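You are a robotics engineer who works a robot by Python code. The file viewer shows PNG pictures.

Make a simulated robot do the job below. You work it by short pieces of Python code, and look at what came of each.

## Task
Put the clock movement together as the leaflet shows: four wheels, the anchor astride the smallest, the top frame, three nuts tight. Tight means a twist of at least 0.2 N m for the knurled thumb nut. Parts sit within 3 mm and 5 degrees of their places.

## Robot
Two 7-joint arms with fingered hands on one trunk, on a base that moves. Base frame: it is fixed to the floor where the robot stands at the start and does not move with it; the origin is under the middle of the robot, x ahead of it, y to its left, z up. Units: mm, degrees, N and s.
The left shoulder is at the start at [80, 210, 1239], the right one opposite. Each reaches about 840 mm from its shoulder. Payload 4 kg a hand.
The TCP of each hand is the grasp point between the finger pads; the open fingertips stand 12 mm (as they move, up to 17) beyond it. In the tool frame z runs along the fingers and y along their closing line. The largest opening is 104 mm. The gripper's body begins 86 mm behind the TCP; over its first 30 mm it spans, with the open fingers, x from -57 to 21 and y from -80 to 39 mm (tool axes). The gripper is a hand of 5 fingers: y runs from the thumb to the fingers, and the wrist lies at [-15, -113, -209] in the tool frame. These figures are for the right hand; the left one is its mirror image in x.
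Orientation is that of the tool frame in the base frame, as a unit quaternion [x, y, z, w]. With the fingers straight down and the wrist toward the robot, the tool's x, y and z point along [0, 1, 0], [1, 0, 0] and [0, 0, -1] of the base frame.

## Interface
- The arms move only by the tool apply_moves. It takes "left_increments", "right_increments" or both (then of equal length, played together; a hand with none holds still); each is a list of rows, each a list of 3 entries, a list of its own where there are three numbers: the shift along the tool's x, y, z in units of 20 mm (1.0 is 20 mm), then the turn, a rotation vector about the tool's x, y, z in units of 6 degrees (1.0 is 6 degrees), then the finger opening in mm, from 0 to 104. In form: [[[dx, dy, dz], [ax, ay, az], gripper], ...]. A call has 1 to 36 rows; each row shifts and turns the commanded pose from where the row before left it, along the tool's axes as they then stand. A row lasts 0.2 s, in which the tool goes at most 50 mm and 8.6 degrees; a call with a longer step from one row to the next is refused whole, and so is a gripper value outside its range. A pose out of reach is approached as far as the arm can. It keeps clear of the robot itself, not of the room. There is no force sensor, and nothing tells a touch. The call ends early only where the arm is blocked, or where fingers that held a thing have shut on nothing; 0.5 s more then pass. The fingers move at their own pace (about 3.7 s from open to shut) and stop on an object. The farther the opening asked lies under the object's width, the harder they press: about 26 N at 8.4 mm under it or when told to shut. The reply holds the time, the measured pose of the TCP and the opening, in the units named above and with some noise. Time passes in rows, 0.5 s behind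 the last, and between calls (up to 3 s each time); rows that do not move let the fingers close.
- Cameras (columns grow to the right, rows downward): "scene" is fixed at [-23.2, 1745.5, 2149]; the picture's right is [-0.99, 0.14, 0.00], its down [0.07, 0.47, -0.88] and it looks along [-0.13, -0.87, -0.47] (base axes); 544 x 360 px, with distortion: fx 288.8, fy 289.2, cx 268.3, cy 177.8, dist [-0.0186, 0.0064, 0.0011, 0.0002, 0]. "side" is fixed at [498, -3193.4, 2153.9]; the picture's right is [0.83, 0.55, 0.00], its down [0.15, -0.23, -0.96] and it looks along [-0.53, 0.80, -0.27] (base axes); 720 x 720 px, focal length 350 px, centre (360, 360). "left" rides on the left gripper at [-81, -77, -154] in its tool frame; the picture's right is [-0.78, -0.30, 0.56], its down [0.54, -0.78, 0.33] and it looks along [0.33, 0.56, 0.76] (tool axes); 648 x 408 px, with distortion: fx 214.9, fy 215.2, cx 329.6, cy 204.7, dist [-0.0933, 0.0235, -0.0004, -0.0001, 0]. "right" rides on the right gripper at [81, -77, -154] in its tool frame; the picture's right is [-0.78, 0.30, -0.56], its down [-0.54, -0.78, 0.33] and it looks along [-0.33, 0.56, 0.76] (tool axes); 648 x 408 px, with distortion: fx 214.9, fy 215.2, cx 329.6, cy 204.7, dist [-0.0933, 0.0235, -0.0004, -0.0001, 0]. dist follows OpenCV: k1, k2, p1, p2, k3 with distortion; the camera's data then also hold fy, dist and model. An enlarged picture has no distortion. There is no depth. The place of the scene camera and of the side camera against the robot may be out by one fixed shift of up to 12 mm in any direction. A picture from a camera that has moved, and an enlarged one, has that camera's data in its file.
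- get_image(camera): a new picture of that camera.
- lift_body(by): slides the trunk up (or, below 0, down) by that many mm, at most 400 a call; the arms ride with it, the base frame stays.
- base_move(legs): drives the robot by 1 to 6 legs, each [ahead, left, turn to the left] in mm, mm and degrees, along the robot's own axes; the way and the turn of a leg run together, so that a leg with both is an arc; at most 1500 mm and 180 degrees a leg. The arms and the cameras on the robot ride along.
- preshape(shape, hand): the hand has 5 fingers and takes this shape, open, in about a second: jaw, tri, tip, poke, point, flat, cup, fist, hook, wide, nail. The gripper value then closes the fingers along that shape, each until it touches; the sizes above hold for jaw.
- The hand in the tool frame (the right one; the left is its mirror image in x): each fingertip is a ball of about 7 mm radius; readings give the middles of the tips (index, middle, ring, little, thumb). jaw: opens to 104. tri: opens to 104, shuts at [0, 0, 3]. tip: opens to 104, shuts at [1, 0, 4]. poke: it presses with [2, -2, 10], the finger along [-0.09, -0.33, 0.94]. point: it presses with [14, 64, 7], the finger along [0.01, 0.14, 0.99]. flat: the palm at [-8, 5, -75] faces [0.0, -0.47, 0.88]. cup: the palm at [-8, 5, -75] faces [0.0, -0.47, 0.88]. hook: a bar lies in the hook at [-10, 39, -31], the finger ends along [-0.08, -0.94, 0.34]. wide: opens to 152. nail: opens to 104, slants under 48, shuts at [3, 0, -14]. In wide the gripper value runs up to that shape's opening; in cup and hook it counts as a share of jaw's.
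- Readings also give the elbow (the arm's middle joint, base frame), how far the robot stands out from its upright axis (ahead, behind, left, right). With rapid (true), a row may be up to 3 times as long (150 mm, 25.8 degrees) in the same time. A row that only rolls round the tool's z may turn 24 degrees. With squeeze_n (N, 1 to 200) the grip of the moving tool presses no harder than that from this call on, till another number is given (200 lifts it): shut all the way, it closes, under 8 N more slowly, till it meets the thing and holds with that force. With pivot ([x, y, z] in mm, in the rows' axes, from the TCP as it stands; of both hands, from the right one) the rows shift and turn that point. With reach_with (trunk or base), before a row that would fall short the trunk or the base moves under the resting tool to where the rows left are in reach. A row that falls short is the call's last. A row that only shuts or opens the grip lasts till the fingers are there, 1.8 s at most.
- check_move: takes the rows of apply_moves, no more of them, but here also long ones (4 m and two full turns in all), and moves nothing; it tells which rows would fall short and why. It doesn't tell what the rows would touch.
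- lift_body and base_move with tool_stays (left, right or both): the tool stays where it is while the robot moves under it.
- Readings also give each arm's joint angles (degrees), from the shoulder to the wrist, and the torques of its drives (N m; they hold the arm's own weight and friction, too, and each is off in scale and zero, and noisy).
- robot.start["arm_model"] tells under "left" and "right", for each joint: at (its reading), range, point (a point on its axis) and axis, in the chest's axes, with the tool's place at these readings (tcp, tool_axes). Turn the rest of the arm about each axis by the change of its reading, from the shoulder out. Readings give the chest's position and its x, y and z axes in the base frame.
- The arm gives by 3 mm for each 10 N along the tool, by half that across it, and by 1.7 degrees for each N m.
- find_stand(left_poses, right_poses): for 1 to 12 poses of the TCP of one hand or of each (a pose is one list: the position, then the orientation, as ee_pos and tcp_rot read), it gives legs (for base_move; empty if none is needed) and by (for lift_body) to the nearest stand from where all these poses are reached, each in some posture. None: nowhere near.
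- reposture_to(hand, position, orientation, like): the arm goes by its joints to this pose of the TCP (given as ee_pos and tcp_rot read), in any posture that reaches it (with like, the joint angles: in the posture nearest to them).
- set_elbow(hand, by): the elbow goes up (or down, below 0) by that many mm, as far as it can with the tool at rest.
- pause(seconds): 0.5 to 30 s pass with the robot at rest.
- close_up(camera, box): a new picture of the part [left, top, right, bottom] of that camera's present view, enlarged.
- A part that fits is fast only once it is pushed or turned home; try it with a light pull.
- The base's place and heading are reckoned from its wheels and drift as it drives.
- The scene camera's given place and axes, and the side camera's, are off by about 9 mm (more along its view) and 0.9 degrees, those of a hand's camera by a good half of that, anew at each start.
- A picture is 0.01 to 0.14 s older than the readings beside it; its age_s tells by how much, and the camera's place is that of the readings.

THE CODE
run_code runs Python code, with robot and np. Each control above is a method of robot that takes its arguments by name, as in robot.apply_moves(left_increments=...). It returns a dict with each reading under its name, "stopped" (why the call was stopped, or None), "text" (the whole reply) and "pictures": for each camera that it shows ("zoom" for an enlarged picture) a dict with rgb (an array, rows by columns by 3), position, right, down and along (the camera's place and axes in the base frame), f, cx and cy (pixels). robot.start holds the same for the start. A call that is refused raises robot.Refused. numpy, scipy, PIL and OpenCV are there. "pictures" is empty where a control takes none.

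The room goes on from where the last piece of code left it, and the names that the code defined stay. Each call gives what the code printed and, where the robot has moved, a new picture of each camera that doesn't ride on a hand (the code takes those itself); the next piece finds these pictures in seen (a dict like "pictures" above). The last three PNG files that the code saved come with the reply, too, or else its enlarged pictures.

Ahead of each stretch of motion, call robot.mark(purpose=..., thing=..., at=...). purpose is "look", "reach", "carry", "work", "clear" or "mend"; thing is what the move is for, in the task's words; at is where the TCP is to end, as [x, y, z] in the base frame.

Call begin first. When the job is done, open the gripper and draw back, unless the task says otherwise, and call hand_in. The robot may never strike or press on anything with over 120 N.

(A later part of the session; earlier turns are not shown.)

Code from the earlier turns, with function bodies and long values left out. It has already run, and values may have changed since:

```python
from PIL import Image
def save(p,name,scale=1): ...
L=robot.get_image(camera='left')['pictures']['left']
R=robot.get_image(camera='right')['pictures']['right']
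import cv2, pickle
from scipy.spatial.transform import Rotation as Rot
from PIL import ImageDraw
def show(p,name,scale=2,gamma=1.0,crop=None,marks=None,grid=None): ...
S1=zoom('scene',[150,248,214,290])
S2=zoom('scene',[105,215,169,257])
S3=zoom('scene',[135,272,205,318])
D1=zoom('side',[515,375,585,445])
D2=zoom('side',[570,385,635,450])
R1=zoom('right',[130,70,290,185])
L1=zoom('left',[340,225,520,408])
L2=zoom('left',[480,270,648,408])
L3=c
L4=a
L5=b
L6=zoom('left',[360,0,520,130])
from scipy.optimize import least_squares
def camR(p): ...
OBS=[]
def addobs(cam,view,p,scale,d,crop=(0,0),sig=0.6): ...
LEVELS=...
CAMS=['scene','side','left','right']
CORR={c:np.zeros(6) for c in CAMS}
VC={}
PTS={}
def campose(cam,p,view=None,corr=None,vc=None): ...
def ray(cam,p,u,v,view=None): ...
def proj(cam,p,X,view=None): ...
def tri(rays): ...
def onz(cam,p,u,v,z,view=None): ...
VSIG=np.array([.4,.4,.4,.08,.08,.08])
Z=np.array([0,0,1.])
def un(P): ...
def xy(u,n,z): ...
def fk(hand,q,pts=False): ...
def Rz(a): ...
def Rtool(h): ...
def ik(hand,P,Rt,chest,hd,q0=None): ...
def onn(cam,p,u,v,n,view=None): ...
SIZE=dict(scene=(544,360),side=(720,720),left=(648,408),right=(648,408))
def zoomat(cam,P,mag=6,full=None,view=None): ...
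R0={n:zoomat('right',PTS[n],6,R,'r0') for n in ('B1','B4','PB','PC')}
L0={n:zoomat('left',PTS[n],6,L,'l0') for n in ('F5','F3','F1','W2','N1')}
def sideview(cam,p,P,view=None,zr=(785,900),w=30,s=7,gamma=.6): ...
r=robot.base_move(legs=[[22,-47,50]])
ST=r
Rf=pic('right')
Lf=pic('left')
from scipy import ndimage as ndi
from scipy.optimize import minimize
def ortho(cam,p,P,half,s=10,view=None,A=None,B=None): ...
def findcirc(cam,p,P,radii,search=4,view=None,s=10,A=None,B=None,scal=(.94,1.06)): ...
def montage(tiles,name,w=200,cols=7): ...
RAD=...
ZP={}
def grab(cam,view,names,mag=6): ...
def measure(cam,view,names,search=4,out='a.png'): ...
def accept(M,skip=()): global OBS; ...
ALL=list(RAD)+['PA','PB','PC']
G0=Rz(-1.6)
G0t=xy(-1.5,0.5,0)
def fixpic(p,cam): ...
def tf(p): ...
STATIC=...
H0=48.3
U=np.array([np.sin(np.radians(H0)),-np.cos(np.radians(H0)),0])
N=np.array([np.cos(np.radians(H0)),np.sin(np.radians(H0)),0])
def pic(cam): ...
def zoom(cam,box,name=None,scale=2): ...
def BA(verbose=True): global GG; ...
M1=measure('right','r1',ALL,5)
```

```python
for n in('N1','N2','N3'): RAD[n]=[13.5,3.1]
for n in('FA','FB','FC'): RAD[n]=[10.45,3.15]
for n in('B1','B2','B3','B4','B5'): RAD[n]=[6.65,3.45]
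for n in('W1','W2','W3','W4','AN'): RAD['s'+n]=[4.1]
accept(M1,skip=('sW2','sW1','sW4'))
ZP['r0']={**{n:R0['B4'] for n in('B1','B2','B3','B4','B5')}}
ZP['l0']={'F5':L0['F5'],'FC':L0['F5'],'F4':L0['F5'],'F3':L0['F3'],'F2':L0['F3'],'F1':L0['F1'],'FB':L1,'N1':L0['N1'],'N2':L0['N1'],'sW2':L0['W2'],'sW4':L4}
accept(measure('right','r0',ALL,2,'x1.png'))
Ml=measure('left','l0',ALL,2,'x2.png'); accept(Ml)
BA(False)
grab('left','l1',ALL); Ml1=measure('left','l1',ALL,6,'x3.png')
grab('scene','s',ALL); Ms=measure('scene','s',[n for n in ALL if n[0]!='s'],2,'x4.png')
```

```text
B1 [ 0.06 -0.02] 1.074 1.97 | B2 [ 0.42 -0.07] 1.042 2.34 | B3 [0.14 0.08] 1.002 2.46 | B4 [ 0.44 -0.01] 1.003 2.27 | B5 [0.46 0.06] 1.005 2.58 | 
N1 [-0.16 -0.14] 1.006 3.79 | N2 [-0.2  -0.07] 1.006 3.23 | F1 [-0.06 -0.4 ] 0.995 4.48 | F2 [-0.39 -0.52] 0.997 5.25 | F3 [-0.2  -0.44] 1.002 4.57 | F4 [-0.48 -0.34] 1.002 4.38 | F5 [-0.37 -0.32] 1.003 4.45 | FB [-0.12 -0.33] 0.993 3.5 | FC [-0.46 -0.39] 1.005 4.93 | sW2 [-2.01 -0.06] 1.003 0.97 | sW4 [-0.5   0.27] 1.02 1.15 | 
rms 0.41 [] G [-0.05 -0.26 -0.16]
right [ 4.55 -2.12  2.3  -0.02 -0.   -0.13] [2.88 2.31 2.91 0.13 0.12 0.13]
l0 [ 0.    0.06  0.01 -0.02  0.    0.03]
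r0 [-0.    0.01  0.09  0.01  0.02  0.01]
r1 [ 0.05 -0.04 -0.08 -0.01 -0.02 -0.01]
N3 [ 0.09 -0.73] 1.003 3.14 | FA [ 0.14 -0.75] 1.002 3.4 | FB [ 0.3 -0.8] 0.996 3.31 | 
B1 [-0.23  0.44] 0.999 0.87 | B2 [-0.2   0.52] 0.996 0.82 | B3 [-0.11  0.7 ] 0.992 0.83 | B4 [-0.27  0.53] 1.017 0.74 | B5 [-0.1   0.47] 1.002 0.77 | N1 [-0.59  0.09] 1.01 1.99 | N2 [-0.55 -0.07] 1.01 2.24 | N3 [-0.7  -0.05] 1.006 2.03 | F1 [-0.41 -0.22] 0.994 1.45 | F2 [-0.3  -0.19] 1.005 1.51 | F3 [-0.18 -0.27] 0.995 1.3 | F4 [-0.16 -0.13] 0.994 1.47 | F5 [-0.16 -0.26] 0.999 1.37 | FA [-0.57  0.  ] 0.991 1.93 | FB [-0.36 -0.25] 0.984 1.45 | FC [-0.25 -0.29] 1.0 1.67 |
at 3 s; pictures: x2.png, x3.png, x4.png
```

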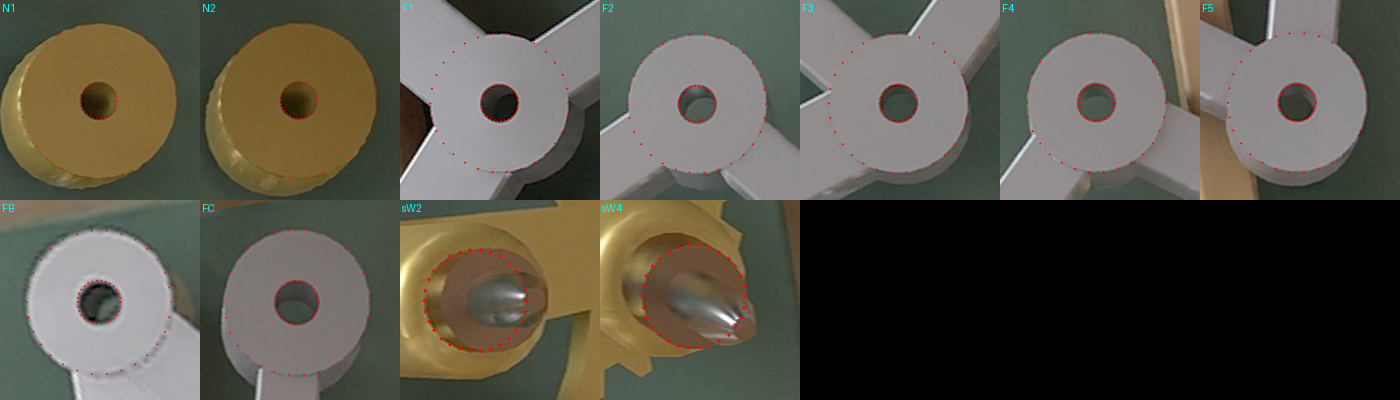

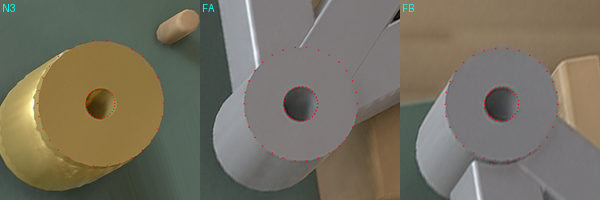

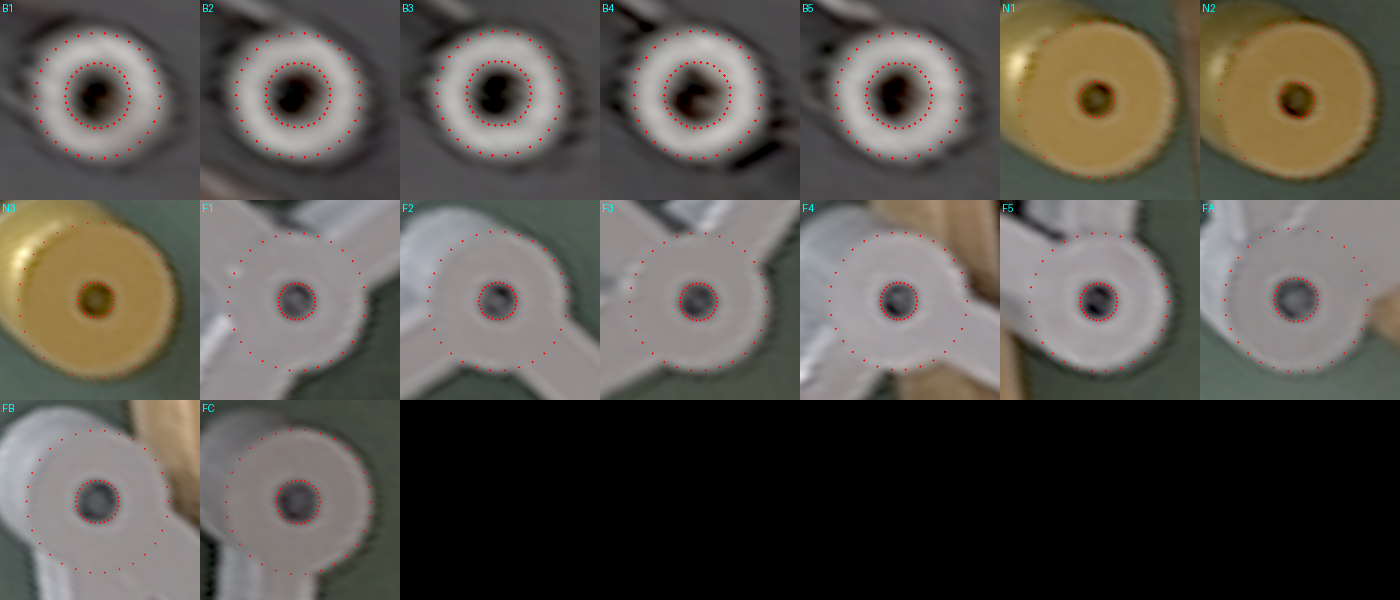

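```python
OBS=[o for o in OBS if o[3][0]!='s']
accept(Ml1); accept(Ms); BA(False)
for n in('W1','W2','W3','W4','AN'): RAD.pop('s'+n); PTS.pop('s'+n)
ALL=list(RAD)+['PA','PB','PC','W1','W2','W3','W4','AN']
for n in('W1','W2','W4','AN'): ZP['r1'][n]=ZP['r1']['s'+n]
from scipy.spatial.transform import Slerp
def pose(r=None,hand='right'):
    r=ST if r is None else r
    return np.array(r[hand+'_ee_pos'],float),Rot.from_quat(r[hand+'_tcp_rot']).as_matrix()
def hdg(Rm):
    y=Rm[:,1]; return (np.degrees(np.arctan2(y[1],y[0]))-H0+180)%360-180
def tilt(Rm): return np.degrees(un(Rm[:,2])[:2])
CMD=list(pose()); OPEN=104.
def plan(wps,opening=None,v=40,w=7.,blend=25,start=None,nmin=2,ease=True,oend=0.8):
    P0,R0_=CMD if start is None else start
    Ps=[P0];Rs=[R0_]
    for P,Rm in wps: Ps.append(np.array(P,float));Rs.append(Rs[-1] if Rm is None else Rm)
    Ps=np.array(Ps);RR=Rot.from_matrix(np.array(Rs))
    seg=np.maximum(np.linalg.norm(np.diff(Ps,axis=0),axis=1)/v,np.degrees((RR[:-1].inv()*RR[1:]).magnitude())/w)+1e-6
    s=np.r_[0,np.cumsum(seg)]; T=s[-1]; sl=Slerp(s,RR)
    def at(t):
        P=np.array([np.interp(t,s,Ps[:,k]) for k in range(3)])
        for i in range(1,len(s)-1):
            b=min(blend/v,seg[i-1]/2,seg[i]/2)
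            if abs(t-s[i])<b:
                a=(t-s[i]+b)/(2*b); A=Ps[i]+(Ps[i-1]-Ps[i])*b/seg[i-1]; B=Ps[i]+(Ps[i+1]-Ps[i])*b/seg[i]
                P=(1-a)**2*A+2*a*(1-a)*Ps[i]+a*a*B
        return P,sl(min(t,T)).as_matrix()
    n=nmin
    while True:
        k=np.arange(n); vel=np.minimum(1,np.minimum(k+1,n-k)/3.) if ease else np.ones(n)
        if vel.sum()>=T-1e-4: break
        n+=1
    ts=np.cumsum(vel)/vel.sum()*T
    o=OPEN if opening is None else opening
    return [(*at(t),o) for t in ts]
def torows(tr,start=None):
    P,Rm=CMD if start is None else start; rows=[]
    for P1,R1_,o in tr:
        rows.append([(Rm.T@(P1-P)/20).tolist(),(np.degrees(Rot.from_matrix(Rm.T@R1_).as_rotvec())/6).tolist(),float(o)]); P,Rm=P1,R1_
    return rows
LOG=[]
def report():
    P,Rm=pose()
    print('t',ST['clock'],'stop',ST['stopped'],'| meas',un(P),'h %.2f'%hdg(Rm),'tilt',tilt(Rm),'| meas-cmd',un(P-CMD[0]),un(np.degrees(Rot.from_matrix(Rm@CMD[1].T).as_rotvec())),'| open',ST['right_opening'])
    print('  q',ST['right_joint angles'],'tau',ST['right_joint torques'],'elbow',un(np.array(ST['right_elbow'])).round(0),'chest z',ST['chest position'][2]); print('  tips',np.array(ST['right_fingertips']).tolist())
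def run(tr,**kw):
    global ST,CMD,OPEN
    for i in range(0,len(tr),36):
        part=tr[i:i+36]; r=robot.apply_moves(right_increments=torows(part),**kw); ST=r
        CMD=[part[-1][0].copy(),part[-1][1].copy()]; OPEN=part[-1][2]; LOG.append((CMD[0].copy(),CMD[1].copy(),{k:v for k,v in r.items() if k!='pictures'}))
        if r['stopped']: print(r['text']); break
    report(); return not ST['stopped']
def check(tr,start=None):
    r=robot.check_move(right_increments=torows(tr[:36],start)); print('check:',r['text'][:500]); return r
def at(n,z): return np.array([PTS[n][0],PTS[n][1],z])
def mark(p,t,P): robot.mark(purpose=p,thing=t,at=[round(float(x),1) for x in P])
tr=plan([(at('W1',935),Rtool(30)),(at('W1',900),None)],44); print(len(tr)); check(tr)
mark('reach','largest wheel',at('W1',850))
ST=robot.preshape(shape='tri',hand='right'); report(); FT=[(ST,zoom('right',[250,130,466,350]))]
run(tr); print(ST['pictures'].keys())
Rf=pic('right'); show(Rf,'a.png',2,.7)
```

```text
rms 0.41 [] G [-0.06 -0.41 -0.17]
right [ 4.64 -2.08  2.28 -0.02 -0.01 -0.13] [2.87 2.28 2.9  0.13 0.12 0.13]
l0 [ 0.04  0.1   0.01 -0.01  0.01  0.04]
l1 [-0.04 -0.04 -0.   -0.   -0.01 -0.02]
r0 [ 0.01 -0.03  0.1   0.02  0.02  0.01]
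r1 [ 0.04  0.   -0.08 -0.02 -0.02 -0.02]
11
check: every row is in reach
right fingertips at the last pose, as now bent (base frame): [[294.0, 435.0, 897.0], [310.0, 432.0, 896.0], [327.0, 429.0, 900.0], [341.0, 424.0, 919.0], [276.0, 319.0, 898.0]]
t 3.6 stop None | meas [ 246.5   501.56 1055.9 ] h -0.39 tilt [ 0.15 -0.07] | meas-cmd [-1.87 -0.46 -2.2 ] [ 0.15 -0.07  0.  ] | open 102.1
  q [3.1, 39.9, -3.8, 111.2, 2.2, -114.0, 2.2] tau [-0.15, 9.97, 0.19, 4.05, 0.0, 0.91, -0.07] elbow [273. 256. 997.] chest z 1239.2
  tips [[8.3, 58.7, 2.6], [-9.5, 58.2, 4.2], [-24.6, -8.9, -49.5], [-35.8, -9.2, -56.1], [0.7, -58.2, 1.8]]
t 7.0 stop None | meas [-35.79 473.71 898.8 ] h 29.77 tilt [0.09 0.07] | meas-cmd [-0.58 -0.87 -1.2 ] [ 0.07 -0.09 -0.23] | open 43.8
  q [-22.7, 27.4, -19.7, 89.7, 1.0, -79.4, 13.3] tau [0.36, 9.1, 0.82, 6.71, -0.08, 0.76, -0.1] elbow [221. 198. 965.] chest z 1239.1
  tips [[8.0, 28.5, 4.3], [-9.5, 29.7, 4.0], [-24.9, -7.4, -55.3], [-35.9, -8.1, -61.9], [0.6, -29.0, 2.3]]
dict_keys([])
at 7 s; pictures: scene, side, a.png
```

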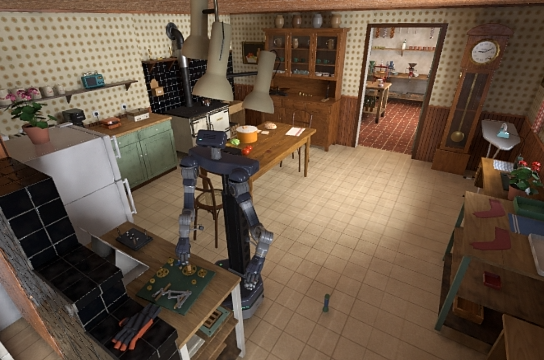

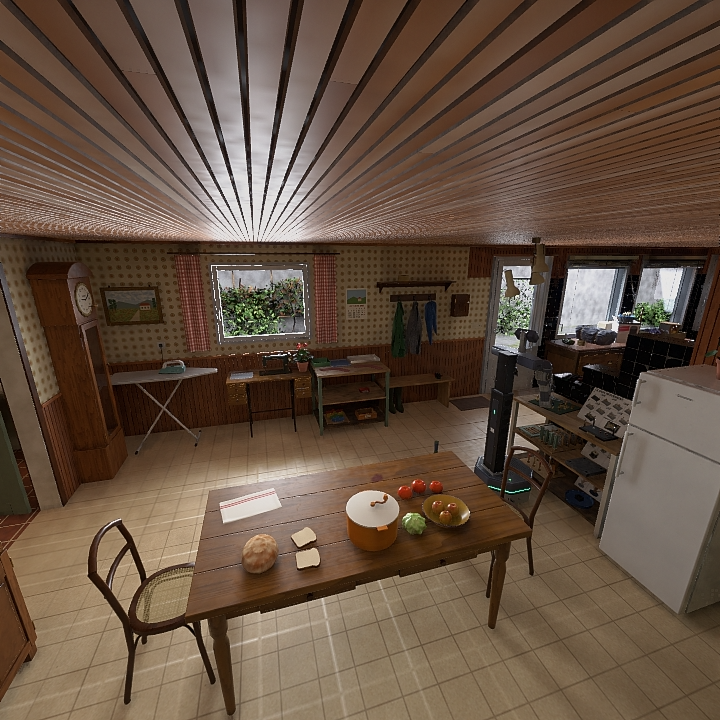

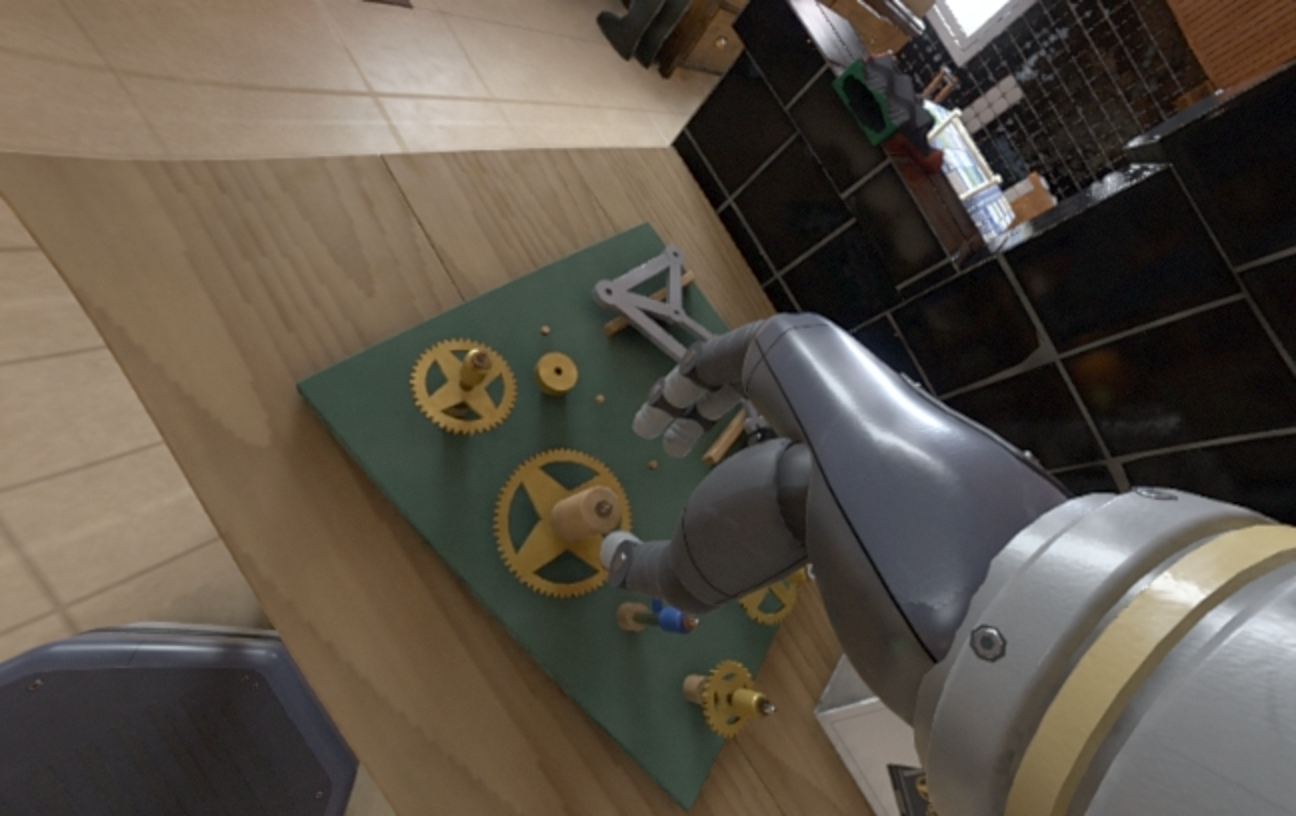

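```python
print(ZP['r1']['B1']['position'],FT[0][1]['position'],ZP['r1']['B1']['along']*100,FT[0][1]['along']*100)
for st,p in [(FT[0][0],FT[0][1]),(ST,Rf)]:
    P,Rm=pose(st); print(Rm.T@(p['position']-P),(Rm.T@camR(p)).T.ravel()*100)
print(CMD[1].T@(Rf['position']-CMD[0]),(CMD[1].T@camR(Rf)).T.ravel()*100)
VST={'r1':FT[0][0],'r2':ST}
grab('right','r2',['N3','FA','FB','F1','W1','W3','AN','W4','G1','G2','LFbl'])
M2=measure('right','r2',ALL,5,'a.png')
def tiles(cam,view,names,half=6,s=20):
    return [(view+' '+n,((ortho(cam,ZP[view][n],PTS[n],half,s,view)/255.)**.6*255).astype(np.uint8)) for n in names]
ZP['l0'].update(W2=L0['W2'],W4=L4)
montage(tiles('right','r2',['W1','W3','AN','W4'])+tiles('right','r1',['W1','W2','AN','W4'])+tiles('left','l0',['W2','W4']),'b.png',240,5)
FT.append((ST,zoom('right',[245,160,405,300],'c.png')))
```

```text
[ 406.2  206.7 1212. ] [ 405.4  207.5 1211.8] [ 61.86  18.87 -76.27] [ 61.96  18.78 -76.21]
[  80.92  -77.68 -156.02] [-77.63  29.83 -55.54 -53.6  -77.61  33.23 -33.19  55.56  76.23]
[  82.02  -75.63 -156.08] [-77.44  29.81 -55.81 -53.67 -77.66  32.99 -33.51  55.5   76.14]
[  83.58  -75.79 -154.7 ] [-77.45  29.48 -55.97 -53.41 -77.88  32.9  -33.89  55.37  76.06]
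N3 [-2.57  0.54] 1.004 5.61 | F1 [-2.49  1.17] 1.002 3.41 | FA [-2.65  0.79] 1.004 5.1 | FB [-2.73  1.41] 1.002 3.86 |
at 7 s; pictures: a.png, b.png, c.png
```

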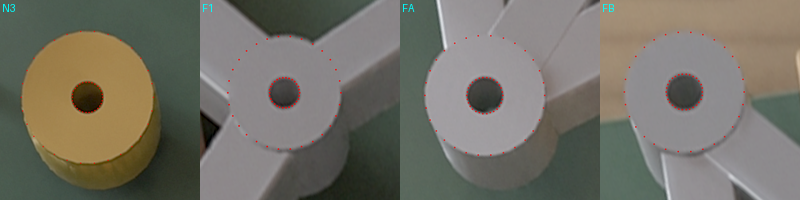

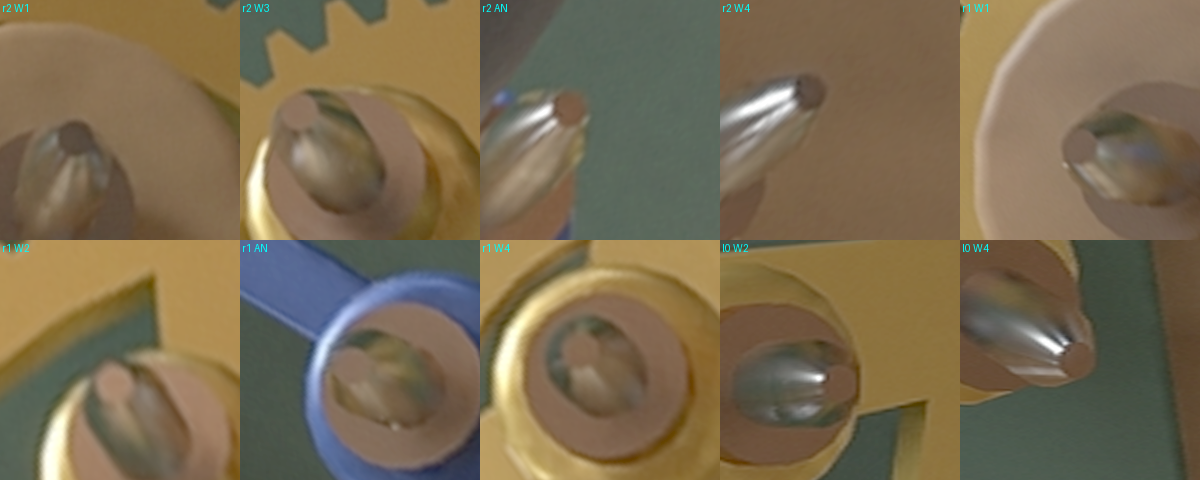

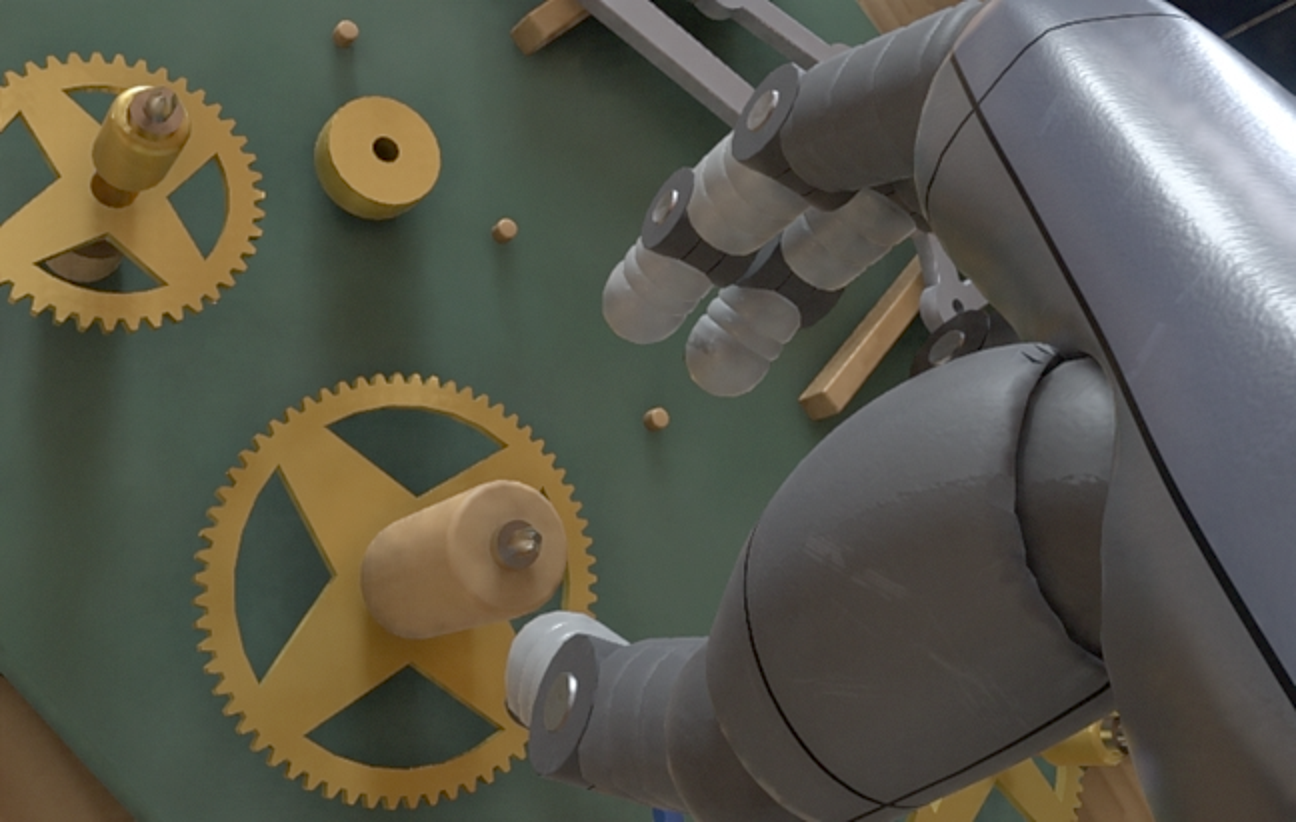

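```python
def tileobs(cam,view,n,x,y,half=6,w=240,sig=.5):
    P=PTS[n]+((x%w)/w*2-1)*half*U-((y%w)/w*2-1)*half*N; p=ZP[view][n]
    return {n:(cam,view,{k:v for k,v in p.items() if k!='rgb'},n,*proj(cam,p,P,view),sig)}
for a_ in [('right','r2','W1',74,137),('right','r2','W3',298,112),('right','r2','AN',569,108),('right','r2','W4',808,91),('right','r1','W1',1080,149),('right','r1','W2',114,383),('right','r1','AN',348,366),('right','r1','W4',582,349),('left','l0','W2',841,381),('left','l0','W4',1076,359)]:
    accept(tileobs(*a_))
accept(M2)
addobs('right','r2',FT[-1][1],2,dict(G3=(346,31),G2=(506,229),G1=(658,418)),sig=1)
VSIG=np.array([.8,.8,.8,.1,.1,.1])
BA(['W1','W2','W3','W4','AN','B1','N3'])
P0c=np.array([81,-77,-154.]); R0c=np.array([[-.7765,.2970,-.5557],[-.5360,-.7760,.3330],[-.3320,.5560,.7620]]).T
u_,s_,vt=np.linalg.svd(R0c);R0c=u_@vt
def cam_in_tool():
    c=CORR['right']; return P0c+R0c@c[:3],R0c@Rot.from_rotvec(np.radians(c[3:])).as_matrix()
def tool_from_view(view):
    p=[o[2] for o in OBS if o[1]==view][0]; o,Rm=campose('right',p,view); pc,Rc=cam_in_tool(); Rt=Rm@Rc.T; return o-Rt@pc,Rt
def projtool(p,X):
    pc,Rc=cam_in_tool(); q=(np.atleast_2d(X)-pc)@Rc; return q[:,:2]/q[:,2:]*p['f']+[p['cx'],p['cy']]
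def ballmarks(p,tips,r=7):
    pc,Rc=cam_in_tool(); mk=[]
    for t in np.array(tips)[[0,1,4]]:
        d=t-pc;d/=np.linalg.norm(d);a=np.cross(d,[1,0,0]);a/=np.linalg.norm(a);b=np.cross(d,a)
        mk+=projtool(p,[t+r*(a*np.cos(x)+b*np.sin(x)) for x in np.linspace(0,6.28,40)]).tolist()
    return mk
print(cam_in_tool()[0]); Pt,Rt=tool_from_view('r2'); print(un(Pt),un(CMD[0]))
show(FT[-1][1],'a.png',3,.7,crop=(200,0,520,411),marks=ballmarks(FT[-1][1],ST['right_fingertips']))
tipsW=Pt+np.array(ST['right_fingertips'])[[0,1,4]]@Rt.T
def statics(P,name='b.png',marks=None,half=60,mag=6):
    ims=[];out={}
    for cam in('scene','side'):
        p=zoomat(cam,P,mag); out[cam]=p; u,v=proj(cam,p,P); o,Rm=campose(cam,p); h=half*p['f']/((P-o)@Rm[:,2])*1.1
        mk=None if marks is None else [list(x)+[''] for x in proj(cam,p,np.array(marks))]
        show(p,'/tmp/t.bmp',350/h,.6,crop=(u-h,v-h,u+h,v+h),marks=mk); ims.append(Image.open('/tmp/t.bmp').crop((0,0,700,700)))
    I=Image.new('RGB',(1400,700));I.paste(ims[0],(0,0));I.paste(ims[1],(700,0));I.save(name); return out
_=statics(Pt,marks=list(tipsW)+[PTS['W1']])
```

```text
rms 0.47 [] G [-0.46 -1.82 -0.19]
right [ 3.03 -0.37  1.17 -0.02 -0.06 -0.13] [2.3  1.84 2.67 0.12 0.1  0.13]
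l0 [ 0.27  0.13  0.07 -0.03  0.02  0.04]
l1 [-0.22  0.15 -0.08 -0.   -0.02 -0.01]
r0 [ 0.07 -0.1   0.02  0.06  0.02  0.01]
r1 [ 0.02 -0.47 -0.3  -0.05 -0.04 -0.02]
r2 [ 0.06  0.56  0.31 -0.01  0.01 -0.  ]
AN [ 38.08 477.25 868.47] [2.05 1.94 3.18]
B1 [486.98 450.35 822.26] [2.48 2.18 3.26]
N3 [-119.78  521.01  810.34] [2.14 2.16 3.26]
W1 [-36.54 470.63 868.44] [2.04 1.98 3.18]
W2 [ 83.55 575.31 868.47] [2.24 2.11 3.18]
W3 [-130.02  456.01  868.45] [2.05 2.06 3.18]
W4 [107.21 488.06 868.44] [2.1  1.94 3.18]
[  78.46  -75.16 -154.92]
[-36.16 474.49 900.7 ] [-35.21 474.58 900.  ]
at 7 s; pictures: a.png, b.png
```

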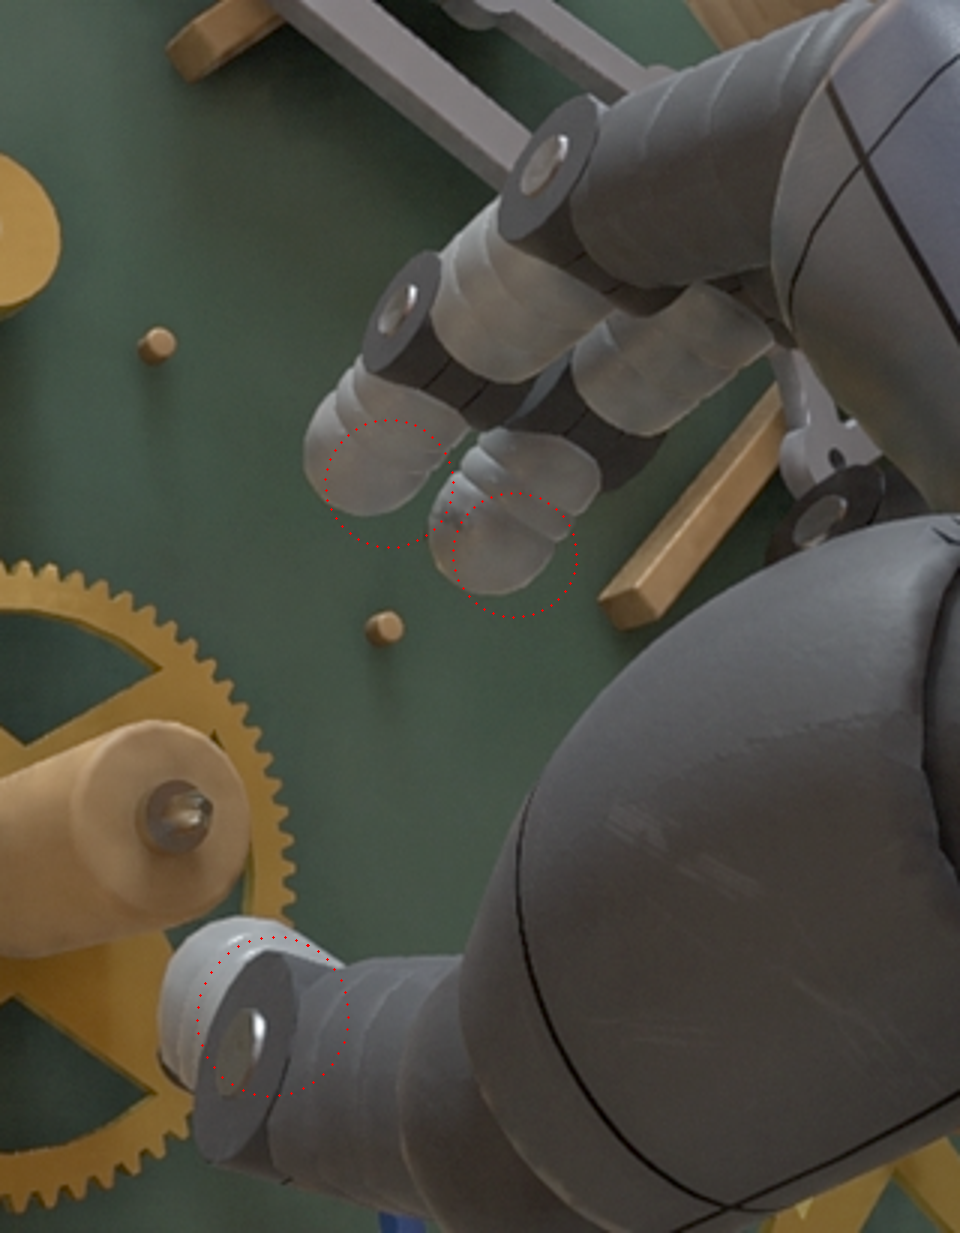

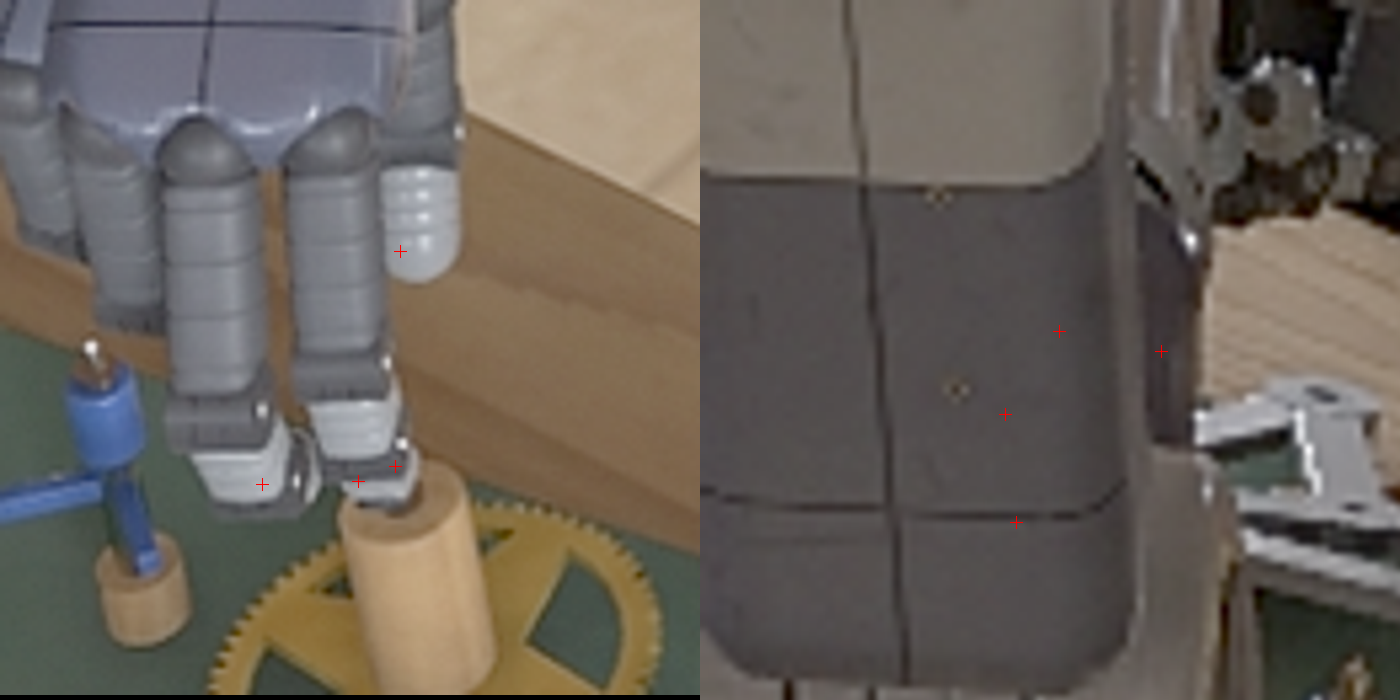

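```python
TOBS=[] # cam, meta, handview or None, toolpoint, u, v, sigma_mm
def meta(p): return {k:v for k,v in p.items() if k!='rgb'}
p=FT[-1][1]
for t,(x,y),sg in [([8.2,28.9,3.8],(367,452),.5),([-9.3,29.3,4.0],(492,532),.5),([0.4,-29.4,2.4],(238,1003),1.0)]:
    TOBS.append(('right',meta(p),None,np.array(t),x/3-.5+200,y/3-.5,sg))
def staticuv(cam,p,P,x,y,half=60):
    u,v=proj(cam,p,P); o,Rm=campose(cam,p); h=half*p['f']/((P-o)@Rm[:,2])*1.1
    return (x%700)/(350/h)-.5+max(int(u-h),0),y/(350/h)-.5+max(int(v-h),0)
TOBS.append(('scene',meta(_['scene']),'r2',np.array([0.4,-29.4,2.4]),*staticuv('scene',_['scene'],Pt,418,241),.6))
VMETA={}
def BA(verbose=True):
    global GG
    cnt={}
    for o in OBS: cnt.setdefault(o[3],set()).add(o[1])
    names=sorted(n for n in cnt if len(cnt[n])>1)
    obs=[o for o in OBS if o[3] in names]
    views=list(dict.fromkeys(o[1] for o in obs if o[0] in('left','right')))
    for v in views: VMETA[v]=[o[2] for o in obs if o[1]==v][0]
    P0=[PTS[n] if n in PTS else tri([ray(o[0],o[2],o[4],o[5]) for o in obs if o[3]==n]) for n in names]
    x0=np.concatenate([np.concatenate([CORR[c] for c in CAMS]),np.zeros(6*len(views)),np.ravel(P0),np.zeros(3)])
    nv=24+6*len(views)
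    Rs=np.array([camR(o[2]) for o in obs]); Os=np.array([o[2]['position'] for o in obs])
    ci=np.array([CAMS.index(o[0]) for o in obs]); vi=np.array([views.index(o[1]) if o[1] in views else len(views) for o in obs]); pi=np.array([names.index(o[3]) for o in obs])
    old=np.array([o[1] in('l0','r0') for o in obs])
    F=np.array([o[2]['f'] for o in obs]); UV=np.array([[o[4]-o[2]['cx'],o[5]-o[2]['cy']] for o in obs]); SG=np.array([o[6] for o in obs])
    pri=np.array([[12,12,16,.7,.7,.7]]*2+[[3.5,3.5,4.5,.35,.35,.35]]*2)
    rv=lambda c:cv2.Rodrigues(np.radians(c))[0]
    TR=[camR(t[1]) for t in TOBS]; VR={v:camR(VMETA[v]) for v in views}; VP={v:pose(VST[v]) for v in views if v in VST}
    def f(x):
        C=x[:24].reshape(4,6);V=np.vstack([x[24:nv].reshape(-1,6),np.zeros(6)]);P=x[nv:-3].reshape(-1,3); g=x[-3:]
        c=C[ci]+V[vi]; X=P[pi].copy(); X[old]=(X[old]-[g[0],g[1],0])@Rz(g[2])
        q=np.einsum('nij,ni->nj',Rs,X-Os)-c[:,:3]
        q=Rot.from_rotvec(np.radians(c[:,3:])).inv().apply(q)
        r=[((q[:,:2]/q[:,2:]*F[:,None]-UV)/SG[:,None]).ravel(),(C/pri).ravel(),(V[:-1]/VSIG).ravel(),g/[3,3,1]]
        for lv in LEVELS:
            z=np.array([P[names.index(n),2] for n in lv if n in names])
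            if len(z)>1: r.append((z-z.mean())/0.05)
        pc,Rc=P0c+R0c@C[3,:3],R0c@rv(C[3,3:])
        def toolpose(v):
            cc=C[3]+V[views.index(v)]; Rt=VR[v]@rv(cc[3:])@Rc.T; return VMETA[v]['position']+VR[v]@cc[:3]-Rt@pc,Rt
        for (cam,p,hv,t,u,v,sg),Rm in zip(TOBS,TR):
            if hv is None: q=(t-pc)@Rc
            else:
                Pt,Rt=toolpose(hv); cc=C[CAMS.index(cam)]; q=((Pt+Rt@t-p['position'])@Rm-cc[:3])@rv(cc[3:])
            r.append((q[:2]-np.array([u-p['cx'],v-p['cy']])/p['f']*q[2])/sg)
        for v in VP:
            Pt,Rt=toolpose(v); r.append((Pt-VP[v][0])/0.9); D=Rt@VP[v][1].T; r.append(np.degrees([D[2,1],D[0,2],D[1,0]])/0.15)
        return np.concatenate(r)
    s=least_squares(f,x0,loss='soft_l1',f_scale=2,x_scale='jac')
    x=s.x; cov=np.linalg.inv(s.jac.T@s.jac); sd=np.sqrt(np.diag(cov)); GG=x[-3:]
    for i,c in enumerate(CAMS): CORR[c]=x[6*i:6*i+6]
    for i,v in enumerate(views): VC[v]=x[24+6*i:30+6*i].copy()
    for i,n in enumerate(names): PTS[n]=x[nv+3*i:nv+3*i+3]
    res=s.fun[:2*len(obs)].reshape(-1,2)
    print('rms',np.sqrt((res**2).mean()).round(2),[(o[1],o[3],r.round(1).tolist()) for o,r in zip(obs,res) if np.abs(r).max()>2.5],'G',GG)
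    print('right',CORR['right'],sd[18:24])
    for v in views[-3:]: print(v,VC[v])
    for v in('l0','r0'):
        p=VMETA[v]; Rm=camR(p)
        VC[v]=VC[v]+np.concatenate([Rm.T@(Rz(GG[2])@p['position']+[GG[0],GG[1],0]-p['position']),Rm.T@(Z*GG[2])])
    if verbose:
        for i,n in enumerate(names):
            if verbose is True or n in verbose: print(n,un(PTS[n]),sd[nv+3*i:nv+3*i+3])
BA(['W1','W2','W3','W4','AN','B1','N3'])
Pt,Rt=tool_from_view('r2'); print(un(Pt),hdg(Rt),tilt(Rt),un(CMD[0]), 'W1 in tool',Rt.T@(PTS['W1']-Pt))
```

```text
rms 0.48 [] G [ 1.5  -0.73 -0.16]
right [ 5.28  1.98  4.02 -0.16 -0.01 -0.02] [0.43 0.48 0.69 0.1  0.09 0.1 ]
r1 [-0.44 -0.73  0.46 -0.02 -0.02 -0.  ]
l1 [-0.18  0.07 -0.   -0.   -0.02 -0.01]
r2 [-0.66  1.31  0.46  0.02 -0.04  0.04]
AN [ 41.89 478.54 865.69] [0.62 0.6  0.85]
B1 [491.14 450.26 819.45] [1.09 1.06 1.  ]
N3 [-116.04  522.83  807.42] [0.78 0.8  0.93]
W1 [-32.82 472.14 865.67] [0.66 0.66 0.85]
W2 [ 87.68 576.57 865.68] [0.67 0.65 0.85]
W3 [-126.47  457.83  865.66] [0.77 0.79 0.85]
W4 [111.11 489.15 865.66] [0.62 0.59 0.85]
[-36.07 473.75 899.86] 29.74493029724374 [0.27 0.08] [-35.21 474.58 900.  ] W1 in tool [-1.86 -2.98 34.2 ]
at 7 s; pictures: none, as the robot has not moved
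```

```python
def togo(view,Pw,ptool):
    # commanded position that brings tool point ptool to world point Pw (orientation kept)
    Pt,Rt=tool_from_view(view); return CMD[0]+(Pw-(Pt+Rt@np.array(ptool,float)))
def grip(o,n=1,**kw): return run([(CMD[0],CMD[1],o)]*n,**kw)
G=togo('r2',PTS['W1'],[-0.4,1.3,-20])
mark('reach','largest wheel',G)
tr=plan([(G+Z*25,None),(G,None)],44,v=18,blend=10)
run(tr)
VST['r3']=ST; grab('right','r3',['N3','FA','FB','W3','W1','AN','W4'])
for n in('W1','W2','W3','W4','AN'): RAD[n]=[0.92]
M3=measure('right','r3',['N3','FA','FB','W3','W1','AN','W4'],3,'a.png')
FT.append((ST,zoom('right',[245,160,405,300],'c.png')))
```

```text
t 8.5 stop None | meas [-31.95 471.5  845.8 ] h 29.77 tilt [ 0.07 -0.09] | meas-cmd [-0.39 -0.17 -0.01] [-0.09 -0.07 -0.23] | open 43.8
  q [-22.1, 22.0, -20.1, 85.4, -0.6, -70.0, 13.1] tau [-0.15, 8.64, 0.65, 7.12, -0.19, 0.93, -0.03] elbow [233. 173. 955.] chest z 1239.1
  tips [[8.0, 28.5, 4.3], [-9.5, 29.7, 4.0], [-24.9, -7.4, -55.3], [-35.9, -8.1, -61.9], [0.6, -29.0, 2.3]]
N3 [-0.87 -2.01] 0.995 5.09 | FA [-0.71 -2.42] 0.996 5.18 | FB [-0.61 -3.02] 0.988 3.67 | W3 [-0.72 -1.61] 0.965 2.67 | W1 [-1.27 -1.69] 0.878 1.91 | AN [-1.68 -1.64] 0.887 5.41 | W4 [-2.15 -1.75] 0.882 3.99 |
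at 9 s; pictures: scene, side, a.png, c.png
```

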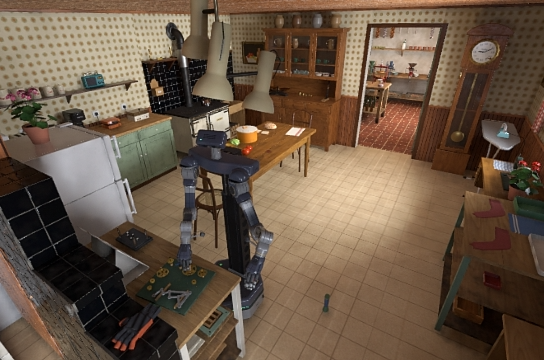

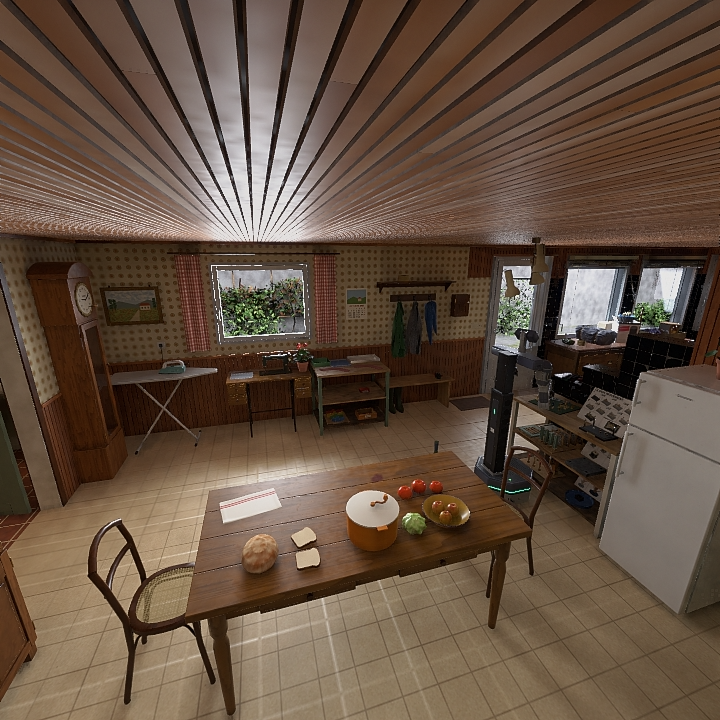

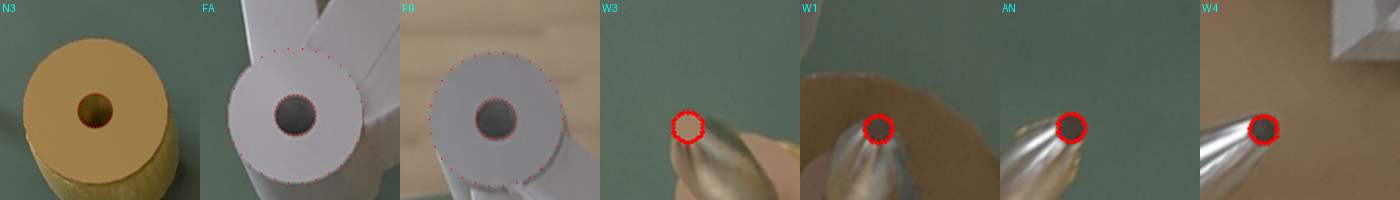

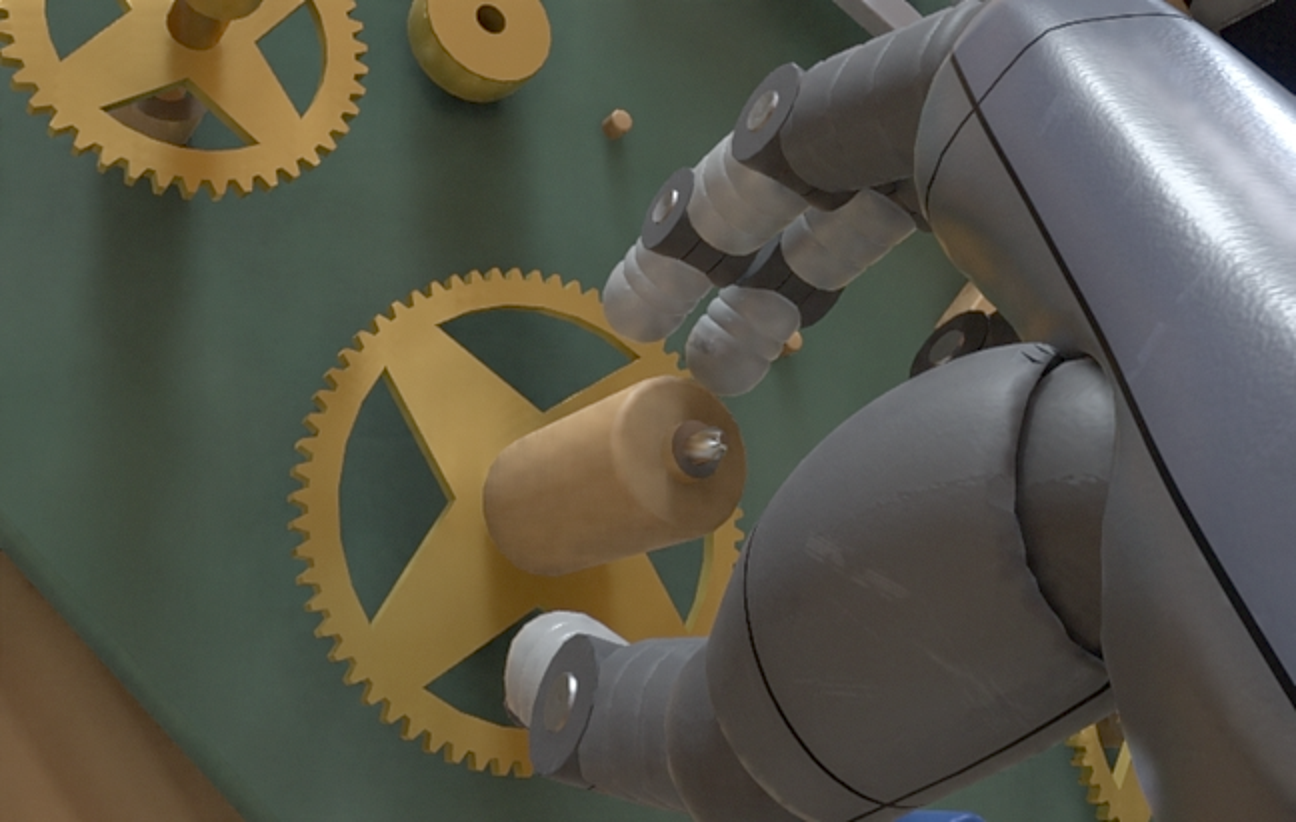

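```python
for n in('W1','W2','W3','W4','AN'): RAD[n]=[0.83]
accept(M3); BA(['W1'])
Pt,Rt=tool_from_view('r3'); print(un(Pt),hdg(Rt),tilt(Rt),un(CMD[0]), 'W1 in tool',Rt.T@(PTS['W1']-Pt))
CORR['tool']=np.zeros(6)
def astool(p):
    pc,Rc=cam_in_tool(); q=dict(p); q.update(position=pc,right=Rc[:,0],down=Rc[:,1],along=Rc[:,2]); return q
def goldmask(rgb):
    h=cv2.cvtColor(cv2.GaussianBlur(rgb,(0,0),.7),cv2.COLOR_RGB2HSV); return (h[...,0]>=15)&(h[...,0]<=32)&(h[...,1]>130)
def feat(p): 
    g=np.sqrt(p['rgb'].astype(np.float32)/255); return ndi.gaussian_filter(g,(.8,.8,0))
def profile(g,uv,nr,k):
    ts=np.arange(-k,k+.01,.25); xy_=uv[:,None,:]+ts[None,:,None]*nr[:,None,:]
    smp=lambda d:np.stack([ndi.map_coordinates(g[...,c],[xy_[...,1]+d*nr[:,None,1],xy_[...,0]+d*nr[:,None,0]],order=1,mode='nearest') for c in range(3)],-1)
    return ts,smp(.6)-smp(-.6)
def makemodel(p,T,Rp,zd,rmin,rmax,mask=None,excl=None):
    # T,Rp: part pose in tool frame (origin tip, z down); edges on plane z=zd
    q=astool(p); m=(goldmask(p['rgb']) if mask is None else mask).astype(np.uint8); m=cv2.morphologyEx(m,cv2.MORPH_OPEN,np.ones((2,2),np.uint8))
    sm=ndi.gaussian_filter(m.astype(float),1.3); gy,gx=np.gradient(sm)
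    pts=np.vstack([c[:,0] for c in cv2.findContours(m,cv2.RETR_LIST,cv2.CHAIN_APPROX_NONE)[0] if len(c)>30])
    nr=np.c_[gx[pts[:,1],pts[:,0]],gy[pts[:,1],pts[:,0]]]; ok=np.linalg.norm(nr,axis=1)>.1; pts,nr=pts[ok].astype(float),nr[ok]; nr/=np.linalg.norm(nr,axis=1)[:,None]
    g=feat(p); ts,d=profile(g,pts,nr,2); i=np.linalg.norm(d,axis=2).argmax(1); pts=pts+ts[i][:,None]*nr; mag=np.linalg.norm(d,axis=2).max(1)
    out=np.clip(np.round(pts-3*nr).astype(int),0,[m.shape[1]-1,m.shape[0]-1]); col=p['rgb'][out[:,1],out[:,0]].astype(float)
    green=(col[:,1]>=col[:,0]*.98)&(col[:,1]>col[:,2]*1.02)
    def back(uv):
        Rc=camR(q); dd=np.c_[(uv-[q['cx'],q['cy']])/q['f'],np.ones(len(uv))]@Rc.T@Rp; o=(q['position']-T)@Rp
        return o+dd*((zd-o[2])/dd[:,2])[:,None]
    X=back(pts); X2=back(pts+np.c_[-nr[:,1],nr[:,0]]); r=np.hypot(X[:,0],X[:,1]); ok=(r>rmin)&(r<rmax)&green&(mag>.02)
    return dict(X=X[ok],X2=X2[ok],T=T.copy(),R=Rp.copy())
def track(p,mod,T=None,Rp=None,tip=True,tipuv=None,out='a.png',ks=(10,7,5,3,2,2),tipsearch=3,crop=None,scale=2):
    q=astool(p); g=feat(p); T=(mod['T'] if T is None else T).copy(); Rp=(mod['R'] if Rp is None else Rp).copy()
    if tip and tipuv is None:
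        P,k,sc,vis=findcirc('tool',q,T,[.83],tipsearch,A=Rp[:,0],B=-Rp[:,1],s=20); tipuv=proj('tool',q,P); print('tip score',round(sc,2),round(k,2))
    for k in ks:
        uv=projtool(p,T+mod['X']@Rp.T); tg=projtool(p,T+mod['X2']@Rp.T)-uv; tg/=np.linalg.norm(tg,axis=1)[:,None]; nr=np.c_[tg[:,1],-tg[:,0]]
        ts,d=profile(g,uv,nr,k); sc=d@np.array(mod.get('w',[1,.4,-.6])); i=(sc*np.exp(-.5*(ts/k)**2)).argmax(1); best=sc[np.arange(len(i)),i]; tgt=uv+ts[i][:,None]*nr; ok=best>mod.get('thr',.03)
        def f(x):
            R2=cv2.Rodrigues(x[3:])[0]@Rp; r=((projtool(p,T+x[:3]+mod['X'][ok]@R2.T)-tgt[ok])*nr[ok]).sum(1)
            return np.r_[r,np.tile(projtool(p,T+x[:3])[0]-tipuv,60)] if tip else r
        s=least_squares(f,np.zeros(6),loss='soft_l1' if k>4 else 'cauchy',f_scale=.5,x_scale=[1,1,1,.02,.02,.02]); T=T+s.x[:3]; Rp=cv2.Rodrigues(s.x[3:])[0]@Rp
    r=s.fun[:ok.sum()]; print('edges',ok.sum(),'/',len(ok),'inl',(np.abs(r)<.7).mean().round(2),'med',np.median(np.abs(r)).round(2),'tipres',s.fun[-2:])
    print('T',T,'rot',np.degrees(Rot.from_matrix(Rp).as_rotvec()),'foot',T+Rp@[0,0,69])
    if out:
        mk=projtool(p,T+mod['X'][::4]@Rp.T).tolist()+[list(projtool(p,T)[0])+[''],list(projtool(p,T+Rp@[0,0,69])[0])+['foot']]
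        show(p,out,scale,.7,marks=mk,crop=crop)
    return T,Rp
HB=[250,200,390,300]
ref=zoom('right',HB)
mod=makemodel(ref,Rt.T@(PTS['W1']-Pt),Rt.T@Rtool(hdg(Rt)),52,14,50)
X=mod['X']; r_=np.hypot(X[:,0],X[:,1]); print(len(X),np.percentile(r_,[50,90,99]))
for a0 in range(-180,180,30):
    an=np.degrees(np.arctan2(X[:,1],X[:,0])); k=(an>a0)&(an<a0+30)
    if k.any(): print(a0,r_[k].max().round(1),end='; ')
track(ref,mod)
```

```text
rms 0.47 [] G [ 1.45 -1.03 -0.15]
right [ 5.25  1.93  3.9  -0.17  0.   -0.03] [0.41 0.46 0.67 0.1  0.08 0.09]
l1 [-0.2   0.1   0.02 -0.   -0.02 -0.01]
r2 [-0.8   1.16  0.55  0.02 -0.07  0.05]
r3 [1.31 0.18 0.23 0.03 0.05 0.03]
W1 [-33.07 472.09 865.48] [0.59 0.55 0.74]
[-32.34 470.5  845.62] 29.75584602416299 [ 0.27 -0.01] [-31.57 471.67 845.81] W1 in tool [ -0.24   1.69 -19.86]
1718 [35.91 42.96 45.54]
-180 33.9; -120 43.2; -90 43.6; -60 43.8; -30 43.6; 0 43.0; 30 42.7; 60 42.6; 90 42.4; 120 45.8; 150 42.4; tip score 1.74 0.98
edges 1683 / 1718 inl 0.94 med 0.01 tipres [-0.02  0.03]
T [ -0.19   1.7  -19.95] rot [-0.11  0.24  0.  ] foot [ 0.1   1.83 49.05]
at 9 s; pictures: a.png
```

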